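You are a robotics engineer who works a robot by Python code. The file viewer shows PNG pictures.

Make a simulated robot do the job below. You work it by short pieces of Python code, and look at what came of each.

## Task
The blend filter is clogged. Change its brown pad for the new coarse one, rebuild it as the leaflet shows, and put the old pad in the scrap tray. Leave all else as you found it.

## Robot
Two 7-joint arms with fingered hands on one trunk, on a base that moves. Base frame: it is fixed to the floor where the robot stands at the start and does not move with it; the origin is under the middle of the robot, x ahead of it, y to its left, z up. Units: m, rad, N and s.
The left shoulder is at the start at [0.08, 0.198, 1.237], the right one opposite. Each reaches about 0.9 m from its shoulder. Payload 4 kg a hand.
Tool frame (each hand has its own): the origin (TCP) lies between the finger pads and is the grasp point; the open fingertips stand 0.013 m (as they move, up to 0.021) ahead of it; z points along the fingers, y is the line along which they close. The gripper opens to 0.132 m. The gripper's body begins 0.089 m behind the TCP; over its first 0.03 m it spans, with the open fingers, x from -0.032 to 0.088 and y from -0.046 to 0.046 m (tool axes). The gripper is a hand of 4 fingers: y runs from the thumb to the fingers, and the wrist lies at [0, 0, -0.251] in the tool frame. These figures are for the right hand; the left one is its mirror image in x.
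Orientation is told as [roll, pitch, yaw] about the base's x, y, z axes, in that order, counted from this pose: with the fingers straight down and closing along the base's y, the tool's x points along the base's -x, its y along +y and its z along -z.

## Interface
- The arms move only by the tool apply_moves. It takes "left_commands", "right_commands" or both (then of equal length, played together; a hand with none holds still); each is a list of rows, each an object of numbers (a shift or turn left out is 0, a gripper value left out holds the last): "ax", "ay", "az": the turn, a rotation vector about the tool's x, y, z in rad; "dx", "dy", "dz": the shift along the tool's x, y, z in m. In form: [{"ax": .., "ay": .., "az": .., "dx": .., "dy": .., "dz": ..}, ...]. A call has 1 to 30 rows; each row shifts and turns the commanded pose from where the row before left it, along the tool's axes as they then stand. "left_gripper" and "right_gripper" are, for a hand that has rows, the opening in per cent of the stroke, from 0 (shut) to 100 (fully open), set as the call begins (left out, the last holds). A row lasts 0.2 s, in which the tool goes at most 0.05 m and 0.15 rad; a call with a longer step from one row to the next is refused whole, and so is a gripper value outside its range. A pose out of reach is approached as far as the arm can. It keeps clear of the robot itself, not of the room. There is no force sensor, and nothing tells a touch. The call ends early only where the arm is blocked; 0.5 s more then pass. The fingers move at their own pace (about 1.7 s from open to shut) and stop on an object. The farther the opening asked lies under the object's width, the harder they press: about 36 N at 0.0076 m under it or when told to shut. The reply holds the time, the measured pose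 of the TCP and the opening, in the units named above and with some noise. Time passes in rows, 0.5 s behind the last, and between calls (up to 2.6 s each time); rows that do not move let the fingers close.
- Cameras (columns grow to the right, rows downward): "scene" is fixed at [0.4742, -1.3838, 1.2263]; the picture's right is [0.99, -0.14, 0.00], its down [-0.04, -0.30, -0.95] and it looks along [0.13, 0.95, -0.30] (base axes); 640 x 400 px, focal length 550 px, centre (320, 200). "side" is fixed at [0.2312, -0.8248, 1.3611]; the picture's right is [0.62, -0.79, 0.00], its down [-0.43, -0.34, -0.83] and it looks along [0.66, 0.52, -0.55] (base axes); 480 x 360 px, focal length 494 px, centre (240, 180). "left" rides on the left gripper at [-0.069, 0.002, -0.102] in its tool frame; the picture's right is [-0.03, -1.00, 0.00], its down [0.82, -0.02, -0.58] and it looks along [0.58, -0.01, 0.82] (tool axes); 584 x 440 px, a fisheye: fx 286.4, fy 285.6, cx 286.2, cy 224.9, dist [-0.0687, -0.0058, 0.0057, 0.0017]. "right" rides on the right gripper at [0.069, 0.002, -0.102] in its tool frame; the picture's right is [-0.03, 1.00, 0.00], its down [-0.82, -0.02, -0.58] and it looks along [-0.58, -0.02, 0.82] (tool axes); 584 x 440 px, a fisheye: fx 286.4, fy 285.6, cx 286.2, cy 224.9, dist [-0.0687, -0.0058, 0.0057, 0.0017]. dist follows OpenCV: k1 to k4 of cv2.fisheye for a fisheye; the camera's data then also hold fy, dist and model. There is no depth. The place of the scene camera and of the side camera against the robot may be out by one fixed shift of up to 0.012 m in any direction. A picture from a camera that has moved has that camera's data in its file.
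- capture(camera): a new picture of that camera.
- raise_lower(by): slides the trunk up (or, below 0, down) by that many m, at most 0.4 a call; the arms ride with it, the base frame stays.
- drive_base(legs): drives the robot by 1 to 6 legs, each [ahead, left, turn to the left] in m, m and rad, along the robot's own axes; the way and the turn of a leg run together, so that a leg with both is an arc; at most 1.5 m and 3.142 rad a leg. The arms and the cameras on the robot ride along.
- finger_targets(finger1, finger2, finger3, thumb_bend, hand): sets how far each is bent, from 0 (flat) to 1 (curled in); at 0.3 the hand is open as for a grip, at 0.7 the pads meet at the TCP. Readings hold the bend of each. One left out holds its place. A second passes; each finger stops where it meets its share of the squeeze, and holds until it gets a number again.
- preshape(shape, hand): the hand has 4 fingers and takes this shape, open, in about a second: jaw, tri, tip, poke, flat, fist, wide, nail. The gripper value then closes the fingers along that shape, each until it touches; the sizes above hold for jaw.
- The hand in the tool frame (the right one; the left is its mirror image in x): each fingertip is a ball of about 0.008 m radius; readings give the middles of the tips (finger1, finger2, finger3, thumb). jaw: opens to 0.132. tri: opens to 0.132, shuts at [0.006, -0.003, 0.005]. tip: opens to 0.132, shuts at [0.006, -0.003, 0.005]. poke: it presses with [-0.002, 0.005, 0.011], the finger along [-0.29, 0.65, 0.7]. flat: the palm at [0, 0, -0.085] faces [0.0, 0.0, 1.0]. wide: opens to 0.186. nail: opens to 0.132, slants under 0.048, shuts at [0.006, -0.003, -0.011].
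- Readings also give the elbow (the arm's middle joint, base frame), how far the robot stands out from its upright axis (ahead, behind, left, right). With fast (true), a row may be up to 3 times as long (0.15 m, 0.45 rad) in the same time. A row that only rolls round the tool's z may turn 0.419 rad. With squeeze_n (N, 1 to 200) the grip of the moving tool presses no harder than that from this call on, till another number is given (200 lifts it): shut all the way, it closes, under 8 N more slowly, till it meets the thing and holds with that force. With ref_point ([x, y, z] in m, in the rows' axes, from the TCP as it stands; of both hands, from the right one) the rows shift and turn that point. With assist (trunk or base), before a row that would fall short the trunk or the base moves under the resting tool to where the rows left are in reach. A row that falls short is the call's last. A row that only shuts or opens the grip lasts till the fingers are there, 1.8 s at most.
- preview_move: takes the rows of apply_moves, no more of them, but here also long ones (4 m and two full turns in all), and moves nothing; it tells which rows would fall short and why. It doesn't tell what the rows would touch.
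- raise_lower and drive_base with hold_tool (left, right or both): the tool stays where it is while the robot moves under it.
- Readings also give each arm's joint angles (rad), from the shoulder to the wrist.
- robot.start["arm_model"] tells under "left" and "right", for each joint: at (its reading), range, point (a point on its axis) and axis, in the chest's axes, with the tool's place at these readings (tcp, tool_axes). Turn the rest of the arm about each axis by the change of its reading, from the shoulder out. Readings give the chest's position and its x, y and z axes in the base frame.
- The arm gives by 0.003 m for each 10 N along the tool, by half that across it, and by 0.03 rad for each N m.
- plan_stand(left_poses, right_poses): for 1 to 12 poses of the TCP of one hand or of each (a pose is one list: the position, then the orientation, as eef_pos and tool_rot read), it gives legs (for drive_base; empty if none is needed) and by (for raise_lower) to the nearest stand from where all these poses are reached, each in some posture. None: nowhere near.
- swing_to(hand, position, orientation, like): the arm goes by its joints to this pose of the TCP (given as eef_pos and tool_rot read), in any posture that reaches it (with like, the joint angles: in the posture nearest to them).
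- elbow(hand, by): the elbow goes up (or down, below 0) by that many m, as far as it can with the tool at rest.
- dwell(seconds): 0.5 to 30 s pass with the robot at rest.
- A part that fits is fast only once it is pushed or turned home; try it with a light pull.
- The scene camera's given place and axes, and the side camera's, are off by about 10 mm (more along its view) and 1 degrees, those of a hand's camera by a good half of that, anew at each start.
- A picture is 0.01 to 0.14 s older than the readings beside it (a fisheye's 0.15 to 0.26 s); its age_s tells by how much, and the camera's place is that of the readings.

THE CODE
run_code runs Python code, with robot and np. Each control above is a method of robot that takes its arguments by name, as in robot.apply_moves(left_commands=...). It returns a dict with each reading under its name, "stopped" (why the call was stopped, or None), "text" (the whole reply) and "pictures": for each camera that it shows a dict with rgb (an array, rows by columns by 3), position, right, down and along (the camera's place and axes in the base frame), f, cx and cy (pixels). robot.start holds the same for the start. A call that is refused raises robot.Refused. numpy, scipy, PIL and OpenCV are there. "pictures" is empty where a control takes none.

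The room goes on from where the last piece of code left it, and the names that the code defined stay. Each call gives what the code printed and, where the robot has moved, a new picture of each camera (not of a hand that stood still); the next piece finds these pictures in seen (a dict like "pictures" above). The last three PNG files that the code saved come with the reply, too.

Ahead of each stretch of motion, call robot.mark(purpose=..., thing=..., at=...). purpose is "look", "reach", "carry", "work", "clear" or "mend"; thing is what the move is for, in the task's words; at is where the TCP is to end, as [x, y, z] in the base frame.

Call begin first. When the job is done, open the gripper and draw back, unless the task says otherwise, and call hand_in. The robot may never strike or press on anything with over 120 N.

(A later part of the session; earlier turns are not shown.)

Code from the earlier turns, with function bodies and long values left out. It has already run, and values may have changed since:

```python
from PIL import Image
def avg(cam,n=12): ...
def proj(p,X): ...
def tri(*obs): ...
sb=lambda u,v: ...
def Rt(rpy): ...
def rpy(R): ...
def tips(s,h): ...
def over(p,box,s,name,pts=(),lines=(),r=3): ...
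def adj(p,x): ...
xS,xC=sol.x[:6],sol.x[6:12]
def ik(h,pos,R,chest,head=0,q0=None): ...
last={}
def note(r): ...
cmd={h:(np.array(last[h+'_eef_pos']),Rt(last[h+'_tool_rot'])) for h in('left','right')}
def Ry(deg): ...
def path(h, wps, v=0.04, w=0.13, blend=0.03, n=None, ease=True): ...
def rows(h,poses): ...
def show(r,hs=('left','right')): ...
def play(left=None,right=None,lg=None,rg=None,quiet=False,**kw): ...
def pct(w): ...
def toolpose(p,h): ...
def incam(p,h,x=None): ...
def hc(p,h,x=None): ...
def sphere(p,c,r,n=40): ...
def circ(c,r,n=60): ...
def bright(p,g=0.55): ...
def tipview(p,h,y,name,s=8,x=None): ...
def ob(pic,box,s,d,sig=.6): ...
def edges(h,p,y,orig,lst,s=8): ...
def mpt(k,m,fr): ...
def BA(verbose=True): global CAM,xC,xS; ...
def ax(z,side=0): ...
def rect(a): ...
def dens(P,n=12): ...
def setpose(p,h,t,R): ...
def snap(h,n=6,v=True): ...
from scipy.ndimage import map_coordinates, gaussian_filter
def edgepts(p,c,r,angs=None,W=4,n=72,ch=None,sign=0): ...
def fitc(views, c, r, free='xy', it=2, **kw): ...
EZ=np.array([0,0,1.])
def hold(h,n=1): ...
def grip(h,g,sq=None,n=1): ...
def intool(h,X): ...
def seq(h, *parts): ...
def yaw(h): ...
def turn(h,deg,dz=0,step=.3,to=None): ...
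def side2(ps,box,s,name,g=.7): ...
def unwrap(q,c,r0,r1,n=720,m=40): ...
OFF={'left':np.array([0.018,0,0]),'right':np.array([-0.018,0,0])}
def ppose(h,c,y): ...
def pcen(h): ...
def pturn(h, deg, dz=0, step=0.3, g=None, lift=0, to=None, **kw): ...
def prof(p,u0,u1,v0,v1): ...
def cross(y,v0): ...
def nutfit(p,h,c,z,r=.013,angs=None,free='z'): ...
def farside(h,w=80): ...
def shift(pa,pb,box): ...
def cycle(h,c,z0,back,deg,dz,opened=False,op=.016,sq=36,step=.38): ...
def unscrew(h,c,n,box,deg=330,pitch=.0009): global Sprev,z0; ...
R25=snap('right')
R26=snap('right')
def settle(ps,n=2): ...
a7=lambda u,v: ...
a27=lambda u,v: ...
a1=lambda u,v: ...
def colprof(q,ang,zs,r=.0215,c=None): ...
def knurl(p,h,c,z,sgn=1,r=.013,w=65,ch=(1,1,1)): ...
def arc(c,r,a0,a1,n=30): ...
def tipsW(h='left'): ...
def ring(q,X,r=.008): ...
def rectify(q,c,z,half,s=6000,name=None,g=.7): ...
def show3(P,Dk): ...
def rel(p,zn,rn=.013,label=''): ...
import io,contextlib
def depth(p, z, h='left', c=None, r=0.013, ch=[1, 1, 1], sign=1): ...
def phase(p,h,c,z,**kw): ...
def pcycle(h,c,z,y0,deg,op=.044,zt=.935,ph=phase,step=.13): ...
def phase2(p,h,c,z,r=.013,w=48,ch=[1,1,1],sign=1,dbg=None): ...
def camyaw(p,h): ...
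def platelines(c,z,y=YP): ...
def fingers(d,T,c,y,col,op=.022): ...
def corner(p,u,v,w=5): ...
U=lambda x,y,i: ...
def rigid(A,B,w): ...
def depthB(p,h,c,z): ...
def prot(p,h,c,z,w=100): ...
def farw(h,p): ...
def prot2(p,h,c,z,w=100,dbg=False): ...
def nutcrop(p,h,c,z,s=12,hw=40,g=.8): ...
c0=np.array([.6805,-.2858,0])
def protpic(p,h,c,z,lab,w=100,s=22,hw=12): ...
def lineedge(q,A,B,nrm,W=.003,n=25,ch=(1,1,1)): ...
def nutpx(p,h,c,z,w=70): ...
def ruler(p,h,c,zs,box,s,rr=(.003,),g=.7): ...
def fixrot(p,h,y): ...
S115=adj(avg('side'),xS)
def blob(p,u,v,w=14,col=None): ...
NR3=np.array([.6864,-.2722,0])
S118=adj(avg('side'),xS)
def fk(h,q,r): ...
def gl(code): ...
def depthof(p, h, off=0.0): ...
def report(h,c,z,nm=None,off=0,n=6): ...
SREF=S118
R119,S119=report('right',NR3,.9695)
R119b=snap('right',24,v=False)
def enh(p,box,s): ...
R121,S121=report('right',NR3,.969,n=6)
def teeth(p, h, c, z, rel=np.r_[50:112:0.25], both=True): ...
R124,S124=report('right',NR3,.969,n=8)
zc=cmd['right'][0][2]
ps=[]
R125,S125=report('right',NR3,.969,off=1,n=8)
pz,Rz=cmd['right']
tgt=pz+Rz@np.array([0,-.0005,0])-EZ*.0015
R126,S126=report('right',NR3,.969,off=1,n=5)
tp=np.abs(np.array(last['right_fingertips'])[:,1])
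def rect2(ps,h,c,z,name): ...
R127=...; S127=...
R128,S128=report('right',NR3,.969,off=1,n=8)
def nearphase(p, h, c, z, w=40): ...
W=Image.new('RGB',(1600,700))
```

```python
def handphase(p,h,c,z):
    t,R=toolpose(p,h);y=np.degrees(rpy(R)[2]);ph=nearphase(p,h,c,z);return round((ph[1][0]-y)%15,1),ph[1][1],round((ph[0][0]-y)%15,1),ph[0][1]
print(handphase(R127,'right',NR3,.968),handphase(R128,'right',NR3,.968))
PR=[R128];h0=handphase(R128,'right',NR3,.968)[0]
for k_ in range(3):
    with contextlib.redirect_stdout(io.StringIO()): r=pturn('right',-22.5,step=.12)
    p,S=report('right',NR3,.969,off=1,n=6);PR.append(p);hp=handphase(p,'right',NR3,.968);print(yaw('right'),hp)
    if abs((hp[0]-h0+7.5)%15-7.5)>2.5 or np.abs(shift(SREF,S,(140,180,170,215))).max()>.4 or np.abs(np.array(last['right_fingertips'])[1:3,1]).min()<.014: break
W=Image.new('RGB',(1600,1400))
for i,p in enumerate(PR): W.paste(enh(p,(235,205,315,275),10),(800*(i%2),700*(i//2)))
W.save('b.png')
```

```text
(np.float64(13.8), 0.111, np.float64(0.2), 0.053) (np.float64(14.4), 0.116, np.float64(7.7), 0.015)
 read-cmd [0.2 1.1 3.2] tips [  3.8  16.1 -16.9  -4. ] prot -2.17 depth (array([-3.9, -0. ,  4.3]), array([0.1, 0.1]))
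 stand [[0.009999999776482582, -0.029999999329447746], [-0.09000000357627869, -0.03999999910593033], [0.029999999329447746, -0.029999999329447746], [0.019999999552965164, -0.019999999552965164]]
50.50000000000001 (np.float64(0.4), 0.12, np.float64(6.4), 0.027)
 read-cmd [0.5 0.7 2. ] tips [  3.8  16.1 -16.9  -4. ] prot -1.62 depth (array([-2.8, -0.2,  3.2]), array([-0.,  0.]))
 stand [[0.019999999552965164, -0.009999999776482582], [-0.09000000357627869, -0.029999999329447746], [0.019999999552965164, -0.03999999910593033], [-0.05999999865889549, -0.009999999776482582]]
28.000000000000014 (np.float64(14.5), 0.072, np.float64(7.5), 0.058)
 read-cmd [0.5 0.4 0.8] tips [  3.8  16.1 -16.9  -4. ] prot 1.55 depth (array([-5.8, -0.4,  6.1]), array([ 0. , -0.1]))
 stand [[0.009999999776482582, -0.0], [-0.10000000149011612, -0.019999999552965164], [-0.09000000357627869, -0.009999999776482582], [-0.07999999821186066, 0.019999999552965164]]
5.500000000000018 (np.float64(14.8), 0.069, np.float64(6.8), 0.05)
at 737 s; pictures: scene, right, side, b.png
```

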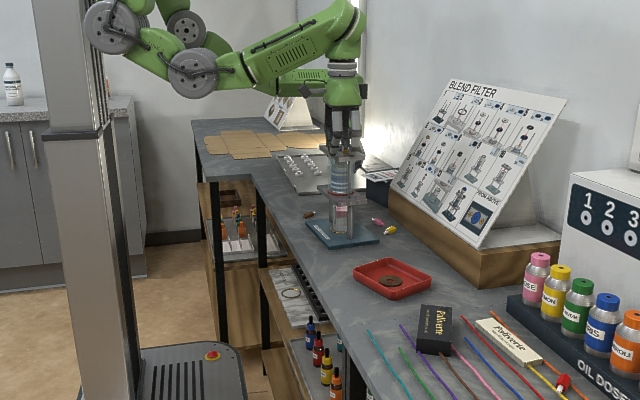

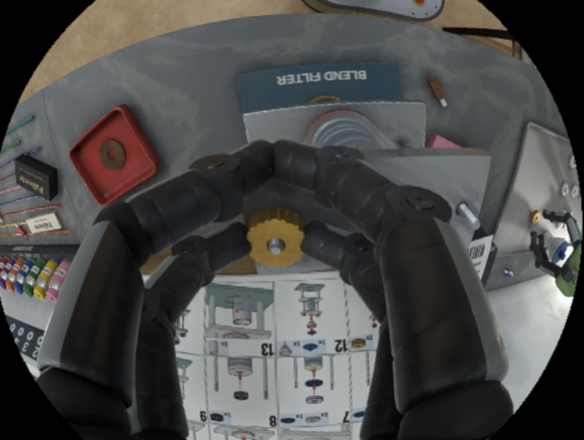

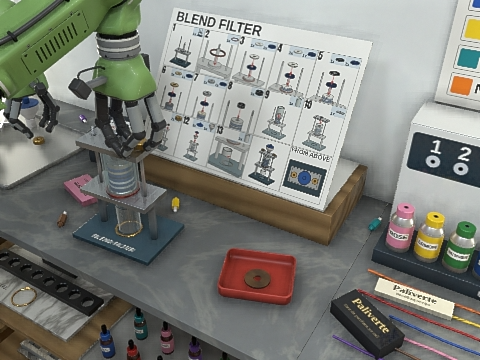

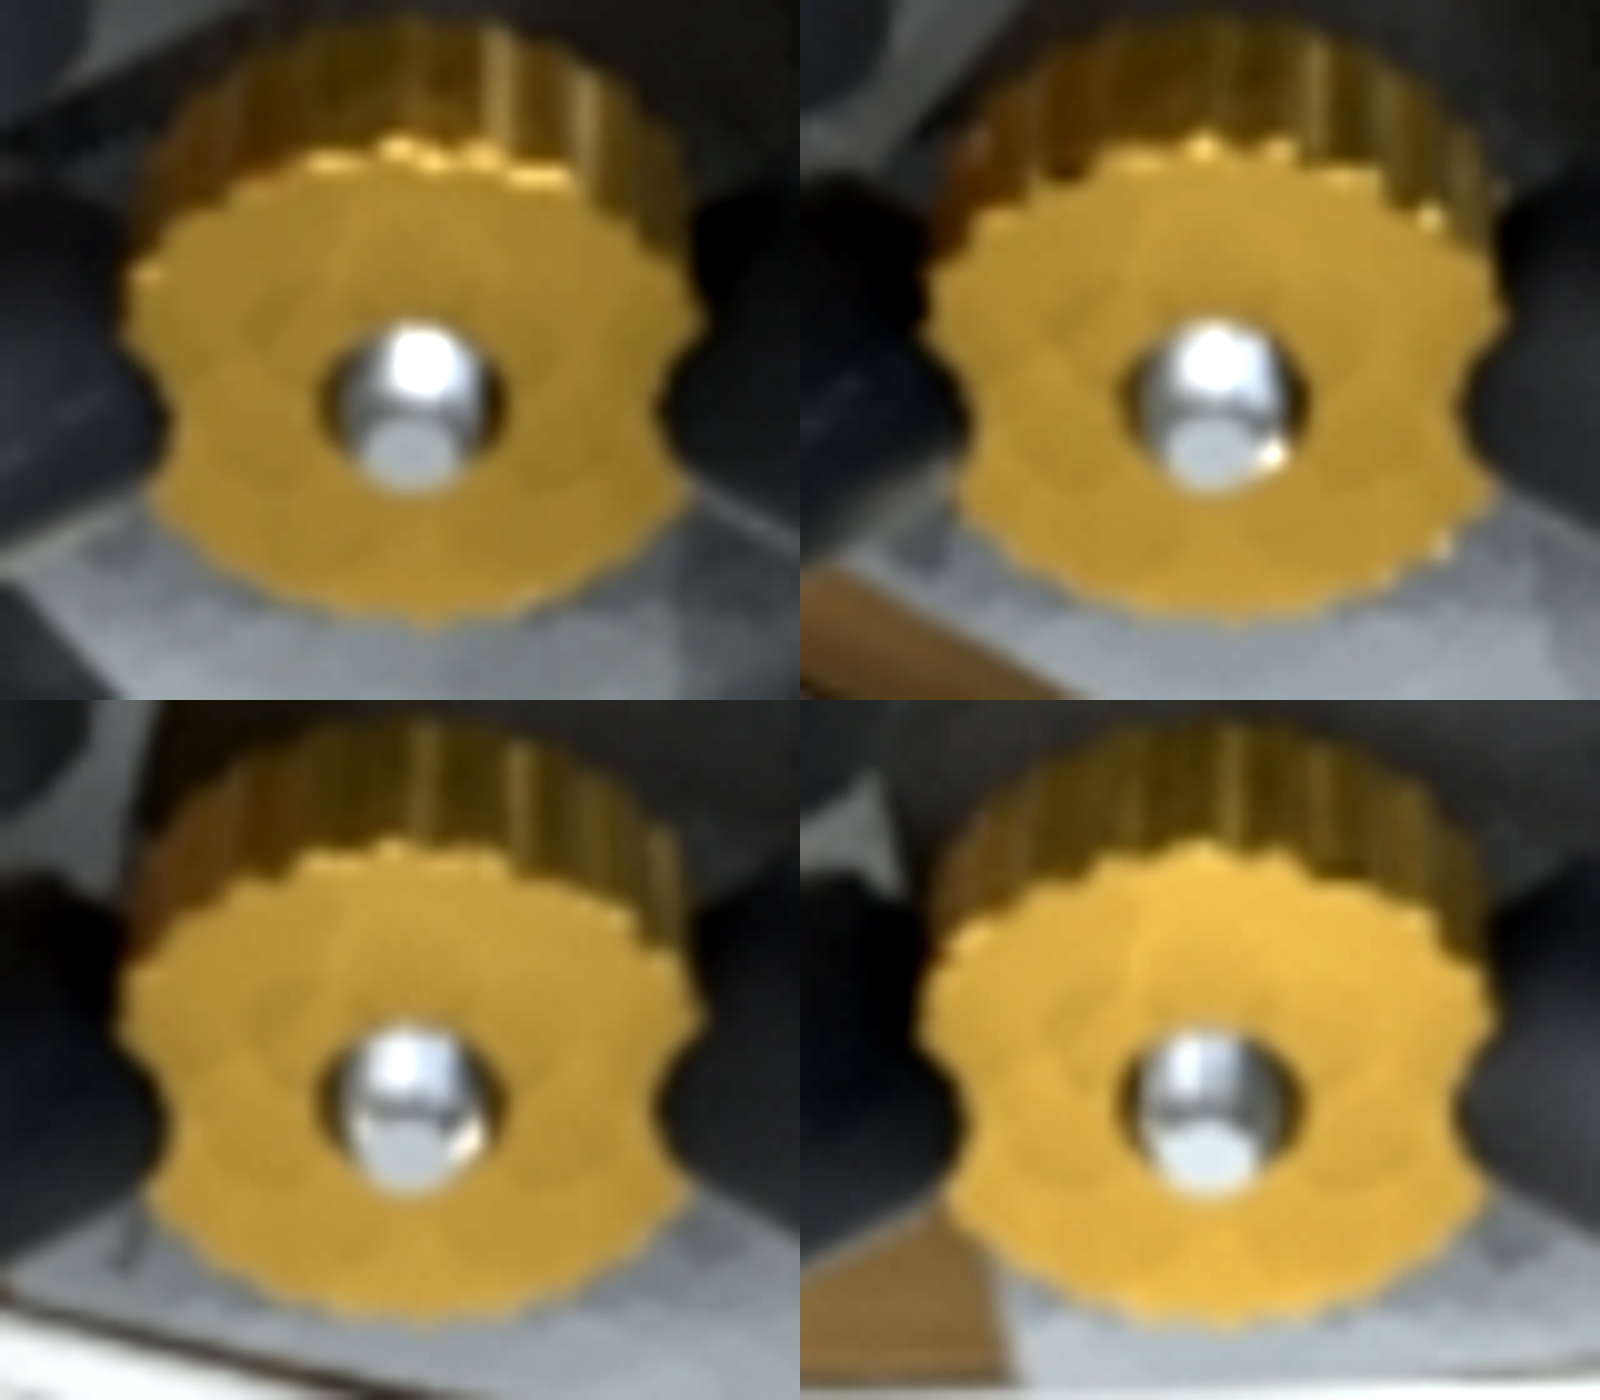

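```python
R129=snap('right',16,v=False);S129=adj(avg('side',16),xS)
W=Image.new('RGB',(1056,528))
for i,(p,cc,lab) in enumerate(((R26,c0,'R26 tight'),(R129,NR3,'now'))): W.paste(protpic(p,'right',cc,.9685,lab,w=56),(528*i,0))
W.save('a.png')
W=Image.new('RGB',(1600,700))
for i,p in enumerate((R26,R129)): W.paste(enh(p,(235,205,315,275),10),(800*(i%2),700*(i//2)))
W.save('b.png')
print([np.round(shift(S115,S129,b),2) for b in((72,138,92,152),(76,178,98,200))])
side2([R119b,R129],(440,130,520,240),8,'c.png')
```

```text
[array([ 0.29, -0.03], dtype=float32), array([-0.03, -0.01], dtype=float32)]
at 741 s; pictures: a.png, b.png, c.png
```

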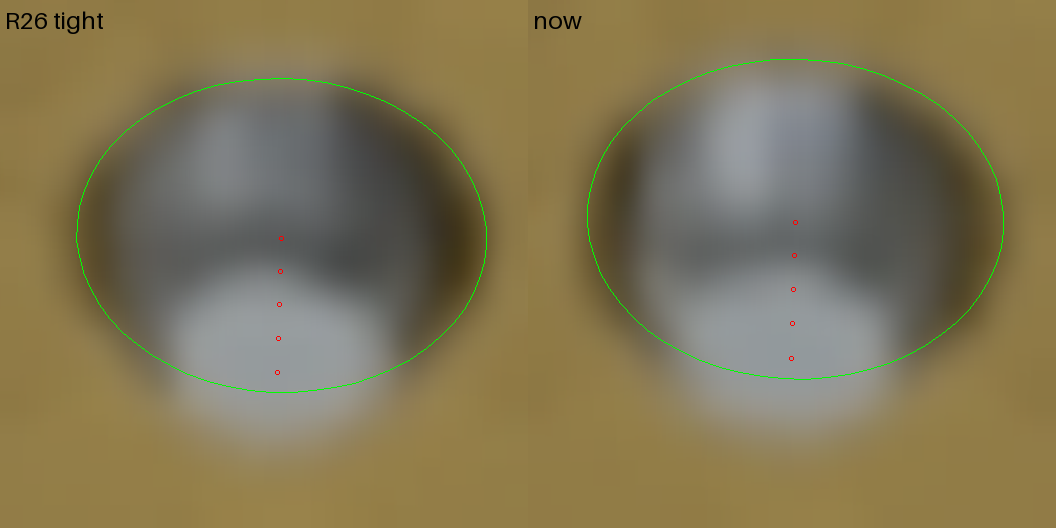

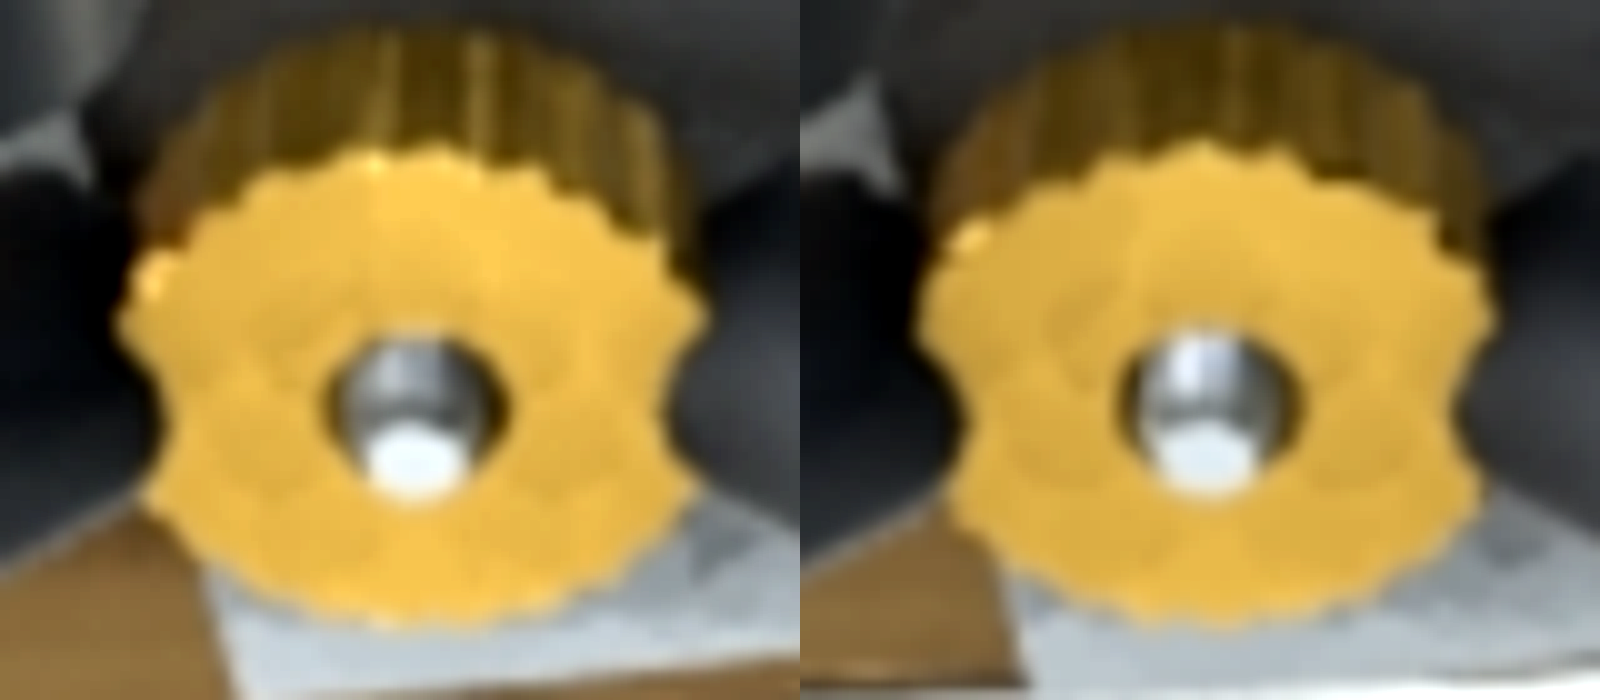

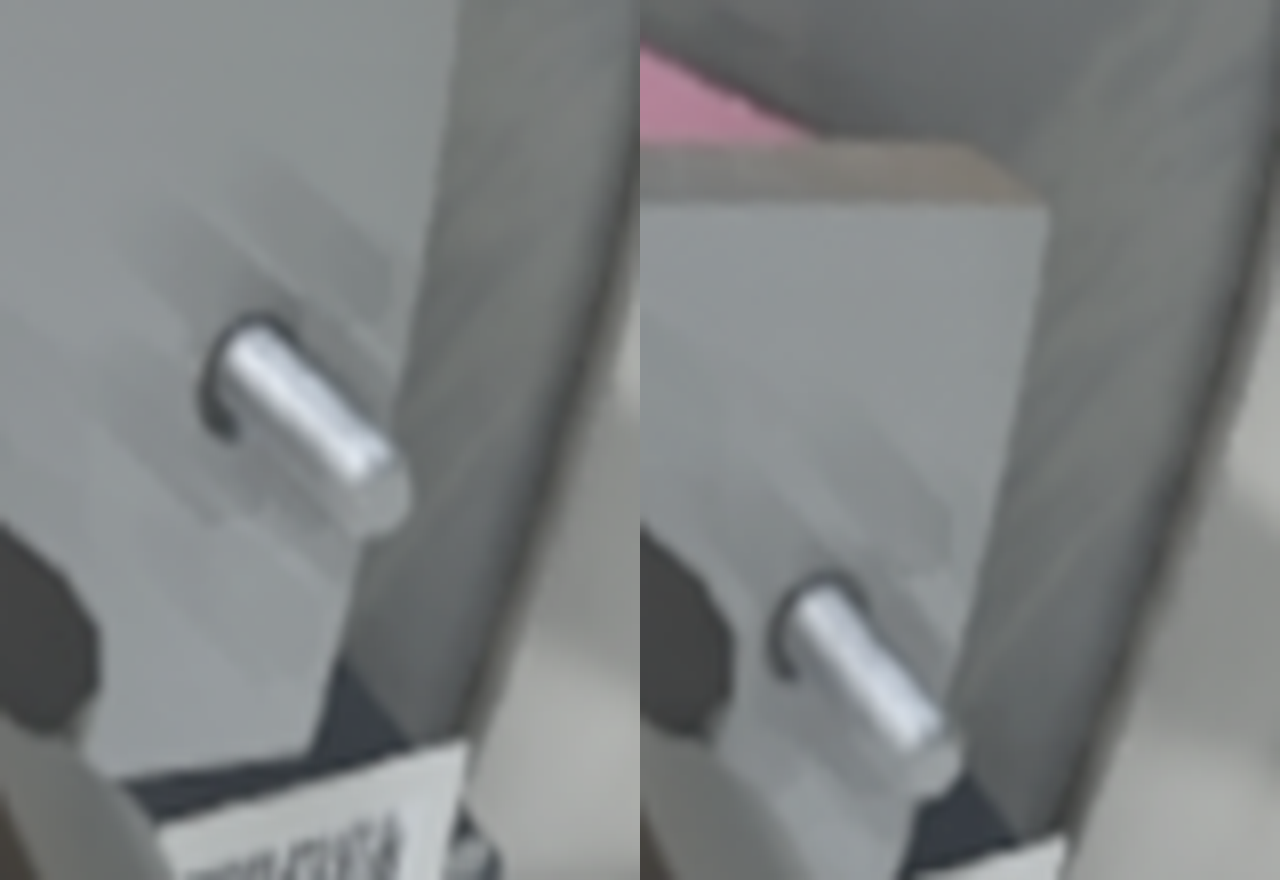

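```python
pcn=pcen('right');print(pcn)
pz,Rz=cmd['right']
r=play(right=[(pz,Rz),(pz+EZ*.003,Rz)],rg=pct(.033),quiet=True);print(np.array(r['right_fingertips'])[:,1])
assert np.abs(np.array(r['right_fingertips'])[:,1]).min()>.022
with contextlib.redirect_stdout(io.StringIO()): r=pturn('right',118-yaw('right'),step=.148,to=pcn,lift=.001)
r=grip('right',0,200);p,S=report('right',NR3,.969,off=1,n=5);PR=[p];h0=handphase(p,'right',NR3,.968);print(h0);h0=h0[0]
if np.abs(np.array(last['right_fingertips'])[1:3,1]).min()>.014 and abs(depthof(p,'right',1)[1][1])<2.5:
  for k_ in range(3):
    with contextlib.redirect_stdout(io.StringIO()): r=pturn('right',-22.5,step=.12)
    p,S=report('right',NR3,.969,off=1,n=5);PR.append(p);hp=handphase(p,'right',NR3,.968);print(yaw('right'),hp)
    if abs((hp[0]-h0+7.5)%15-7.5)>2.5 or np.abs(shift(SREF,S,(140,180,170,215))).max()>.4 or np.abs(np.array(last['right_fingertips'])[1:3,1]).min()<.014: break
W=Image.new('RGB',(1600,1400))
for i,p in enumerate(PR): W.paste(enh(p,(235,205,315,275),10),(800*(i%2),700*(i//2)))
W.save('b.png')
```

```text
[ 0.6868 -0.272   0.969 ]
[ 0.0252  0.0259 -0.0247 -0.0242]
t 753.1 stopped None chest [0.2109, -0.0374, 1.3651]
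  right [0.6958, -0.2868, 0.9702] [-0.004, -0.002, 2.057] w 0.0094 cmd [ 0.6953 -0.2879  0.969 ] q [0.258, -0.461, 1.513, 0.834, 2.229, 2.409, -1.562]
  tips [[0.0184, 0.0049, 0.0028], [-0.0177, 0.0169, 0.0034], [-0.018, -0.0166, 0.0039], [0.0179, -0.0039, 0.0027]] bend [0.72, 0.65, 0.65, 0.71]
 read-cmd [0.5 1.1 1.2] tips [  4.9  16.9 -16.6  -3.9] prot -2.13 depth (array([-5.9, -0.2,  6.2]), array([ 0.1, -0. ]))
 stand [[0.009999999776482582, -0.019999999552965164], [-0.019999999552965164, -0.019999999552965164], [-0.05000000074505806, -0.05000000074505806], [0.009999999776482582, 0.019999999552965164]]
(np.float64(4.7), 0.087, np.float64(7.1), 0.046)
 read-cmd [-0.1  0.4  2.6] tips [  4.9  16.9 -16.6  -3.9] prot -1.95 depth (array([-3.6, -0.3,  3.9]), array([-0. , -0.1]))
 stand [[0.009999999776482582, 0.009999999776482582], [-0.07999999821186066, -0.029999999329447746], [-0.029999999329447746, -0.05999999865889549], [0.009999999776482582, -0.0]]
95.5 (np.float64(5.0), 0.102, np.float64(6.0), 0.063)
 read-cmd [ 0.9 -0.6  1.7] tips [  4.9  16.9 -16.6  -3.9] prot -2.11 depth (array([-2.8, -0.3,  3.1]), array([-0.1, -0.1]))
 stand [[0.029999999329447746, -0.019999999552965164], [-0.0, -0.009999999776482582], [-0.019999999552965164, -0.03999999910593033], [0.029999999329447746, 0.019999999552965164]]
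73.0 (np.float64(4.4), 0.095, np.float64(4.6), 0.097)
 read-cmd [0.2 0.3 2.5] tips [  4.9  16.9 -16.6  -3.9] prot -2.16 depth (array([-3.6, -0.3,  3.9]), array([ 0. , -0.1]))
 stand [[0.05000000074505806, -0.03999999910593033], [-0.009999999776482582, -0.019999999552965164], [-0.009999999776482582, -0.05000000074505806], [0.009999999776482582, 0.05999999865889549]]
50.49999999999999 (np.float64(5.3), 0.083, np.float64(0.8), 0.05)
at 762 s; pictures: scene, right, side, b.png
```

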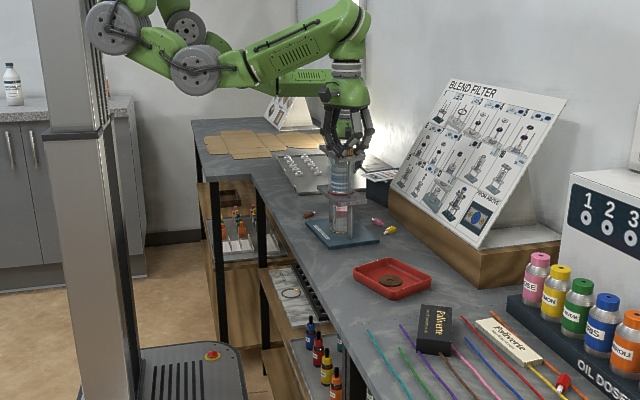

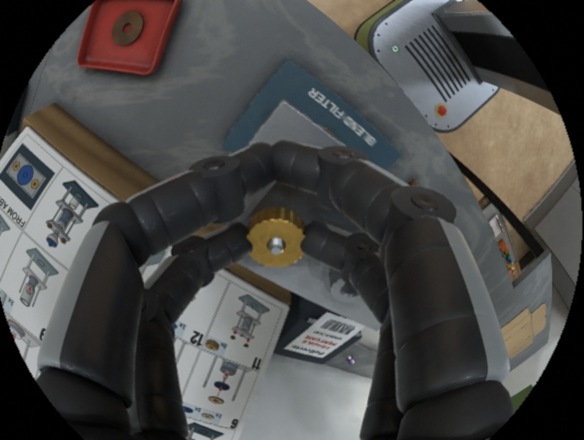

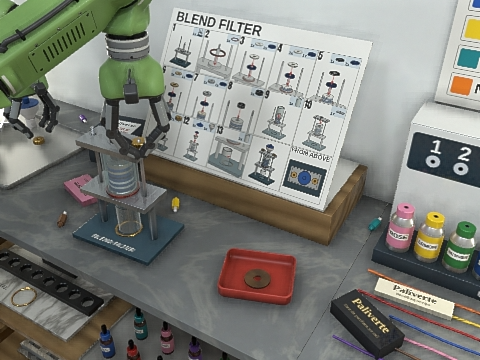

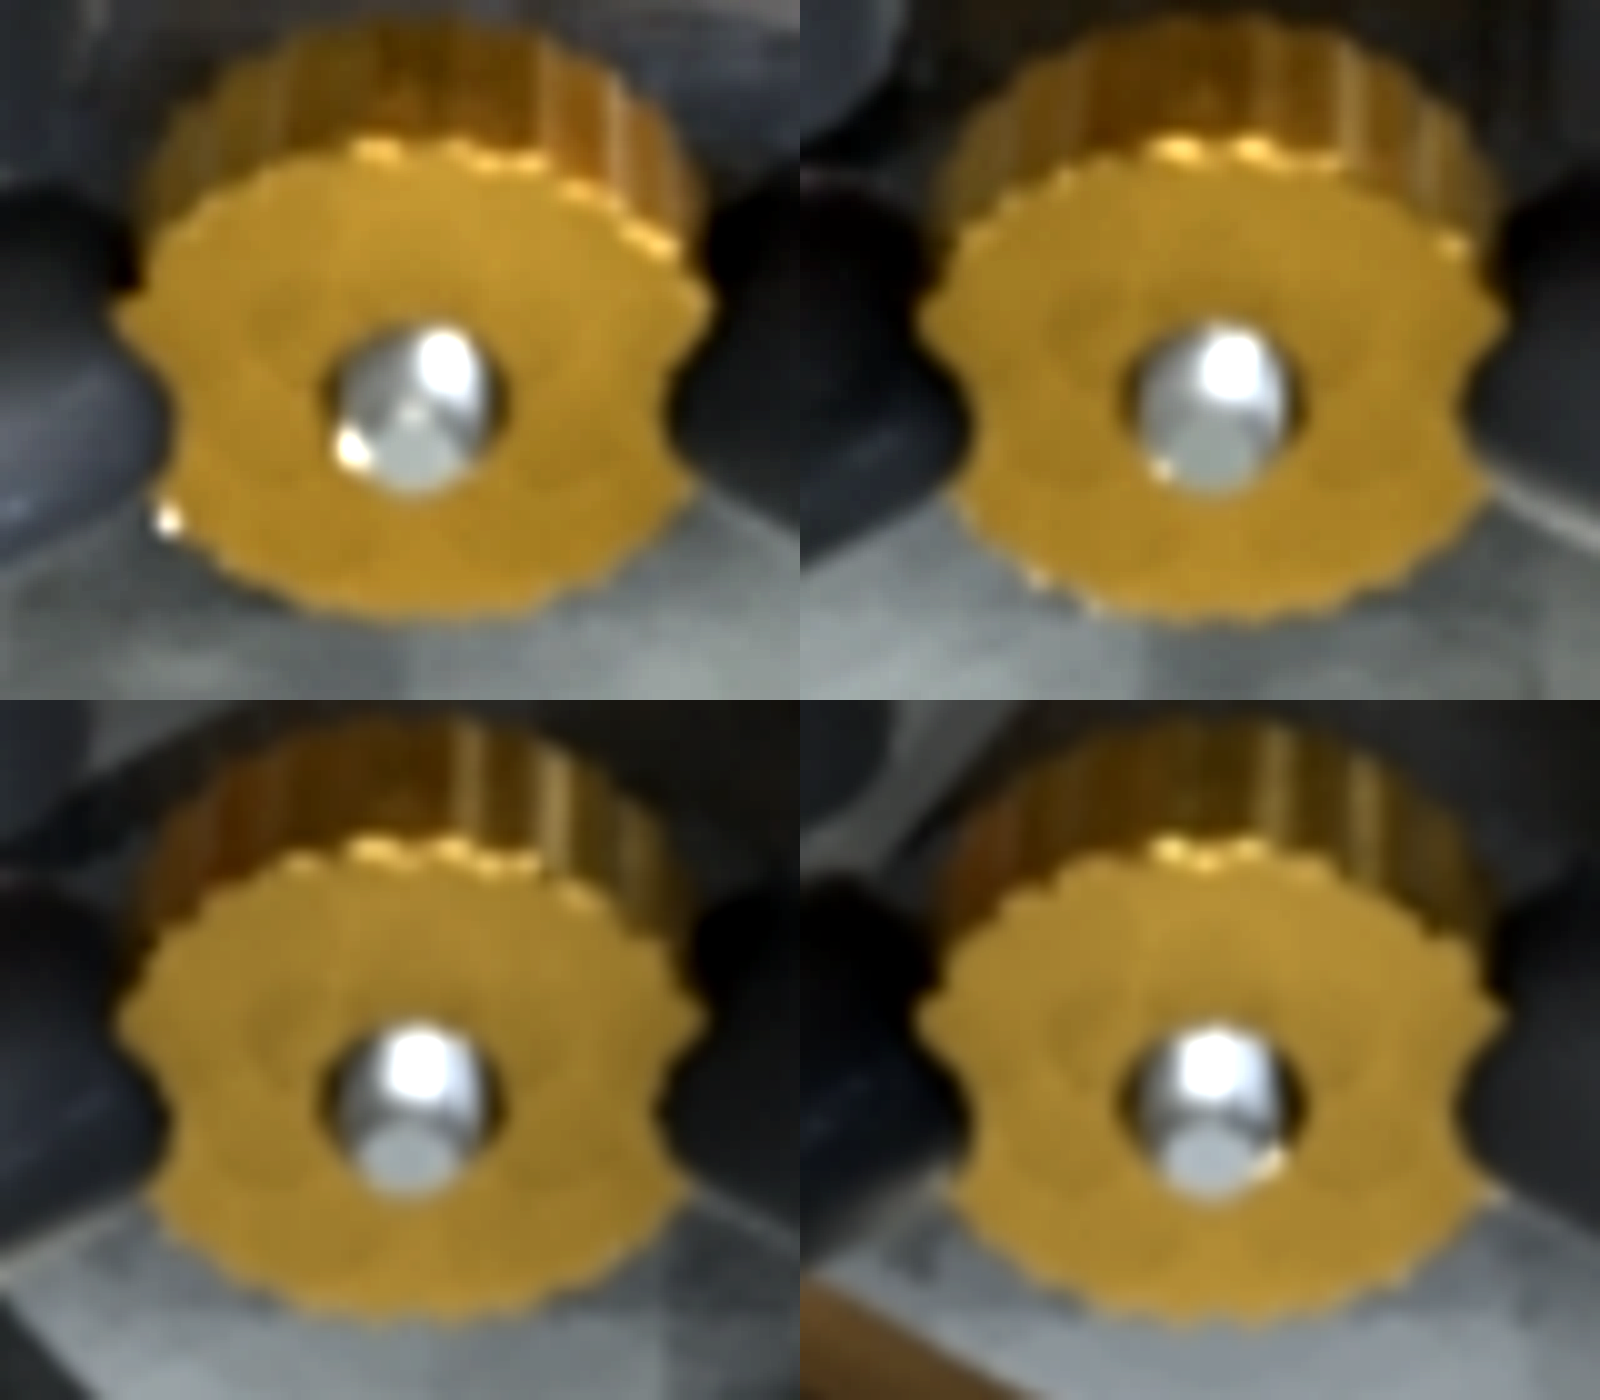

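```python
h0=4.9;PR=[PR[-1]]
for k_ in range(2):
    with contextlib.redirect_stdout(io.StringIO()): r=pturn('right',-22.5,step=.12)
    p,S=report('right',NR3,.969,off=1,n=6);PR.append(p);hp=handphase(p,'right',NR3,.968);print(yaw('right'),hp,np.degrees(r['right_tool_rot'][2])-yaw('right'))
    if abs((hp[0]-h0+7.5)%15-7.5)>2.5 or np.abs(shift(SREF,S,(140,180,170,215))).max()>.4 or np.abs(np.array(last['right_fingertips'])[1:3,1]).min()<.014: break
R130=p
W=Image.new('RGB',(1600,1400))
for i,p in enumerate(PR[-2:]+[R26,R129]): W.paste(enh(p,(235,205,315,275),10),(800*(i%2),700*(i//2)))
W.save('b.png');side2([R129,R130],(440,130,520,240),8,'c.png')
```

```text
read-cmd [ 0.4 -0.8  1.9] tips [  4.9  16.9 -16.6  -3.9] prot -1.96 depth (array([-2.4, -0.2,  2.8]), array([-0.1,  0. ]))
 stand [[0.03999999910593033, -0.029999999329447746], [-0.10000000149011612, -0.019999999552965164], [-0.05000000074505806, -0.03999999910593033], [-0.029999999329447746, -0.009999999776482582]]
27.999999999999996 (np.float64(4.7), 0.098, np.float64(12.8), 0.032) -0.03965959761582383
 read-cmd [0.3 0.3 1.4] tips [  4.9  16.9 -16.6  -3.9] prot 1.38 depth (array([-3.5, -0.1,  3.7]), array([ 0.1, -0.1]))
 stand [[0.03999999910593033, -0.029999999329447746], [-0.0, -0.009999999776482582], [-0.11999999731779099, -0.10999999940395355], [-0.009999999776482582, 0.009999999776482582]]
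5.500000000000002 (np.float64(4.5), 0.061, np.float64(14.7), 0.039) -0.1714925052833456
at 768 s; pictures: scene, right, side, b.png, c.png
```

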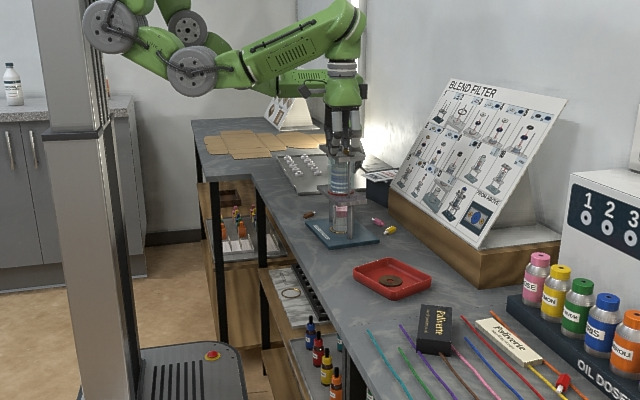

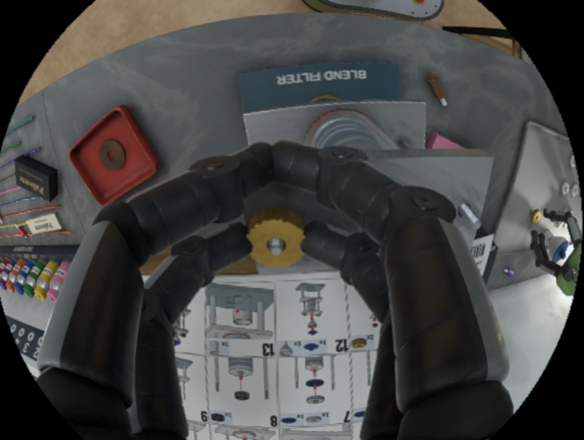

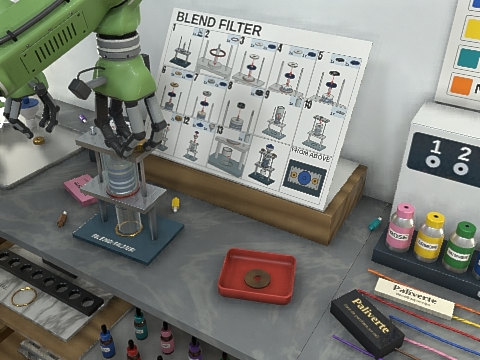

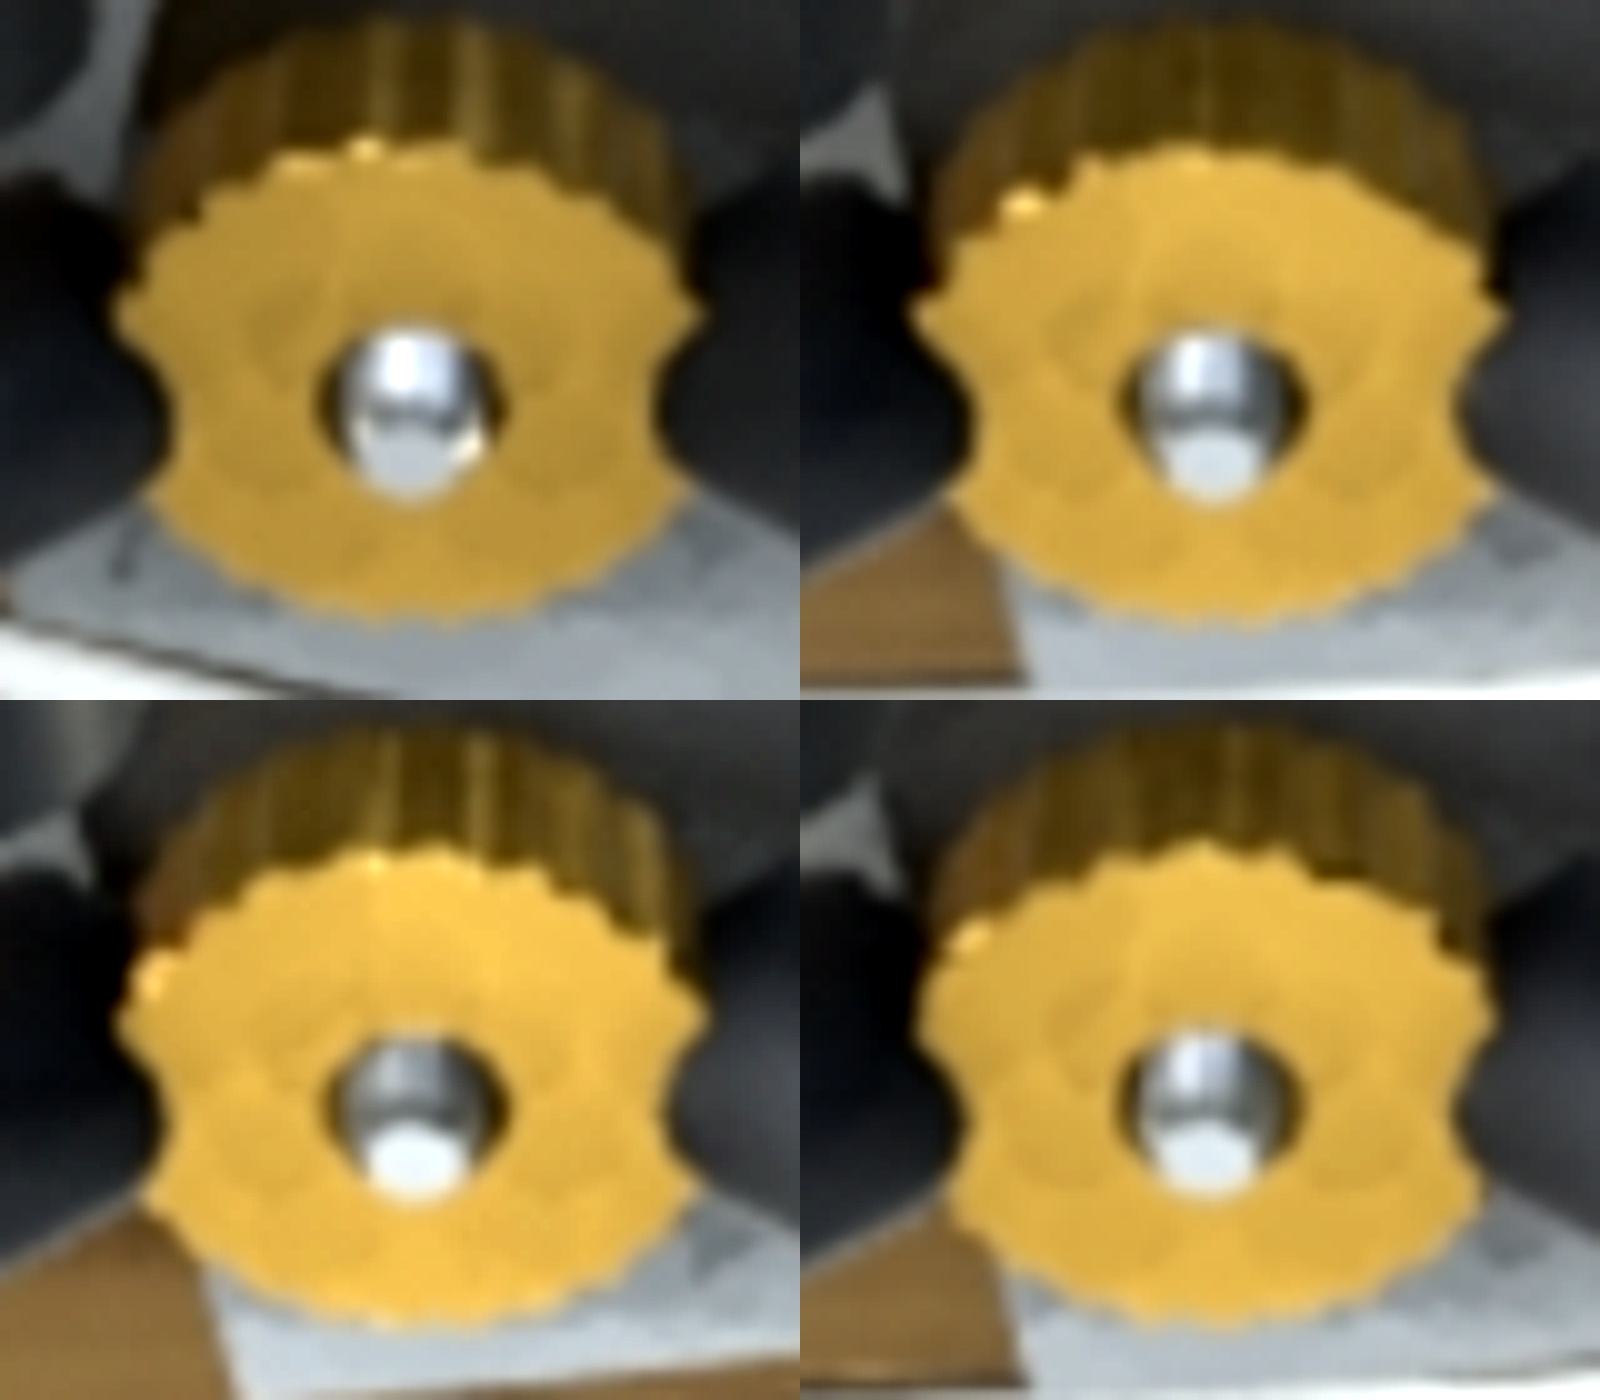

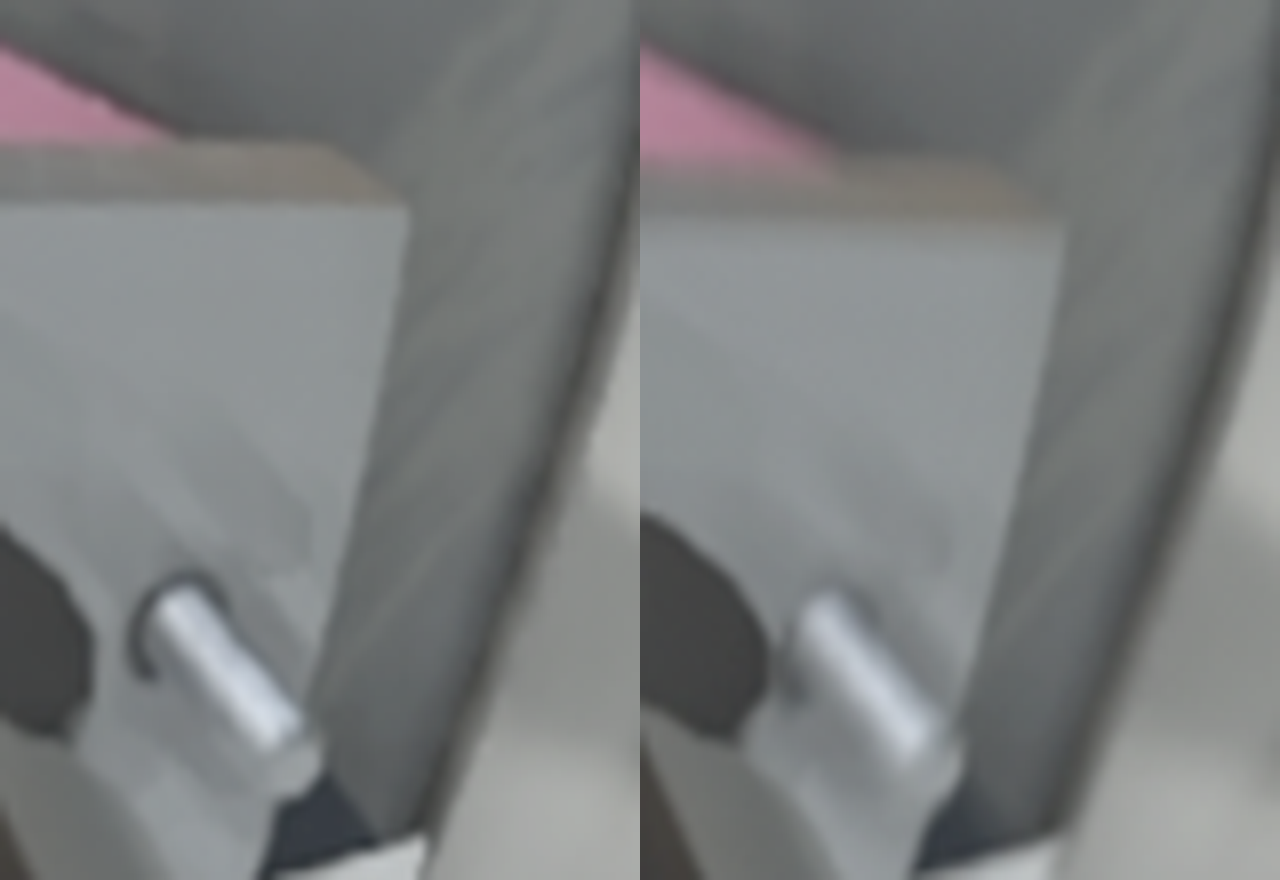

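```python
R131=snap('right',12,v=False);S131=adj(avg('side',16),xS)
def lift(S,ref=None):
    ref=S115 if ref is None else ref
    return [np.round(shift(ref,S,b),2).tolist() for b in((72,138,92,152),(73,140,88,151),(76,178,98,200))]
print(lift(S118),lift(S124),lift(S128),lift(S129),lift(S131),sep='\n')
side2([R129,R131],(440,130,520,240),8,'c.png');side2([S115,S129,S131],(68,120,128,200),9,'a.png',g=.8)
```

```text
[[0.3100000023841858, -0.10000000149011612], [0.30000001192092896, -0.09000000357627869], [0.07999999821186066, 0.009999999776482582]]
[[0.2199999988079071, -0.09000000357627869], [0.20000000298023224, -0.10000000149011612], [0.05999999865889549, -0.019999999552965164]]
[[0.23000000417232513, -0.12999999523162842], [0.23000000417232513, -0.15000000596046448], [0.0, -0.019999999552965164]]
[[0.28999999165534973, -0.029999999329447746], [0.2800000011920929, -0.03999999910593033], [-0.029999999329447746, -0.009999999776482582]]
[[0.8299999833106995, -0.4699999988079071], [0.7799999713897705, -0.5299999713897705], [-0.03999999910593033, -0.11999999731779099]]
at 771 s; pictures: c.png, a.png
```

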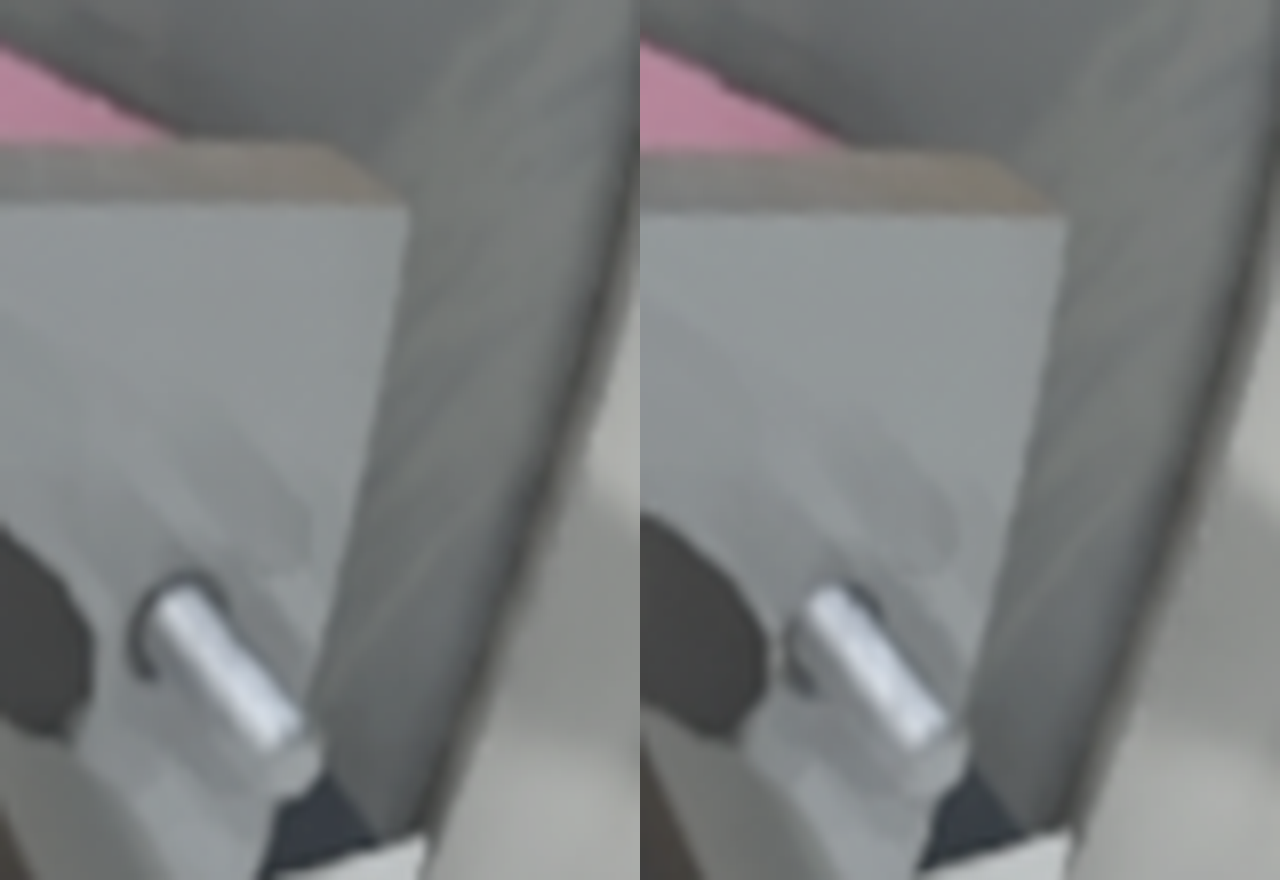

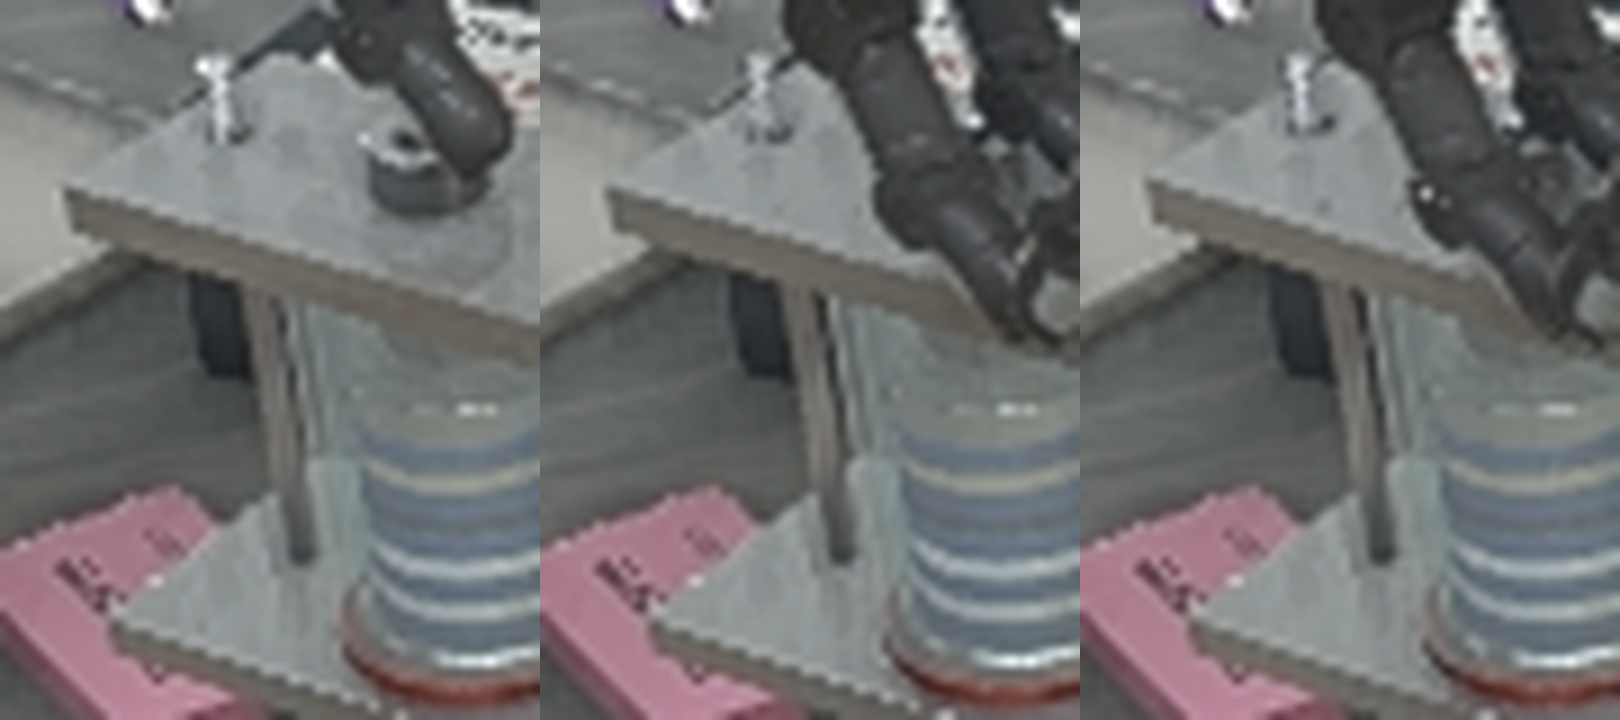

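```python
def endlift(S,ref):
    # height of the plate's front face near its left end, from the dark band's middle, px (up is negative)
    def band(p):
        im=p['rgb'].astype(float);out=[]
        for u_ in range(78,90):
            v0=142.6+(u_-77)*.33;vs=v0+np.arange(-5,5.01,.1);s=map_coordinates(im[...,2],[vs,np.full(len(vs),u_)],order=3)[:55];g=np.gradient(s);k=np.clip(-g,0,None)**2;out.append((k*vs[:55]).sum()/k.sum())
        return np.array(out)
    return round(float(np.median(band(S)-band(ref))),2)
print([endlift(S,S129) for S in(S115,S118,S119,S121,S124,S127,S128,S131)])
robot.mark(purpose='mend',thing='right brass nut (ease it until the plate lies flat)',at=ppose('right',pcen('right'),100)[0].tolist())
with contextlib.redirect_stdout(io.StringIO()): r=pturn('right',94.5,step=.148)
R132,S132=report('right',NR3,.969,off=1,n=6);S132=adj(avg('side',14),xS);print(endlift(S132,S129),lift(S132),handphase(R132,'right',NR3,.968))
side2([S127,S132,S131],(68,120,128,200),9,'a.png',g=.8)
side2([R127,R132],(250,290,340,370),8,'b.png',g=.7)
```

```text
[0.03, -0.01, -0.0, -0.0, 0.0, -0.01, -0.02, -0.86]
 read-cmd [ 0.  -0.4  0.5] tips [  4.9  16.9 -16.6  -3.9] prot -2.11 depth (array([-3.4, -0.3,  3.4]), array([-0.1, -0.3]))
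 stand [[0.009999999776482582, -0.019999999552965164], [-0.029999999329447746, -0.009999999776482582], [-0.05000000074505806, -0.05000000074505806], [0.0, 0.0]]
-0.03 [[0.05999999865889549, -0.17000000178813934], [0.10000000149011612, -0.17000000178813934], [0.0, -0.05000000074505806]] (np.float64(2.6), 0.153, np.float64(4.1), 0.088)
at 775 s; pictures: scene, right, side, a.png, b.png
```

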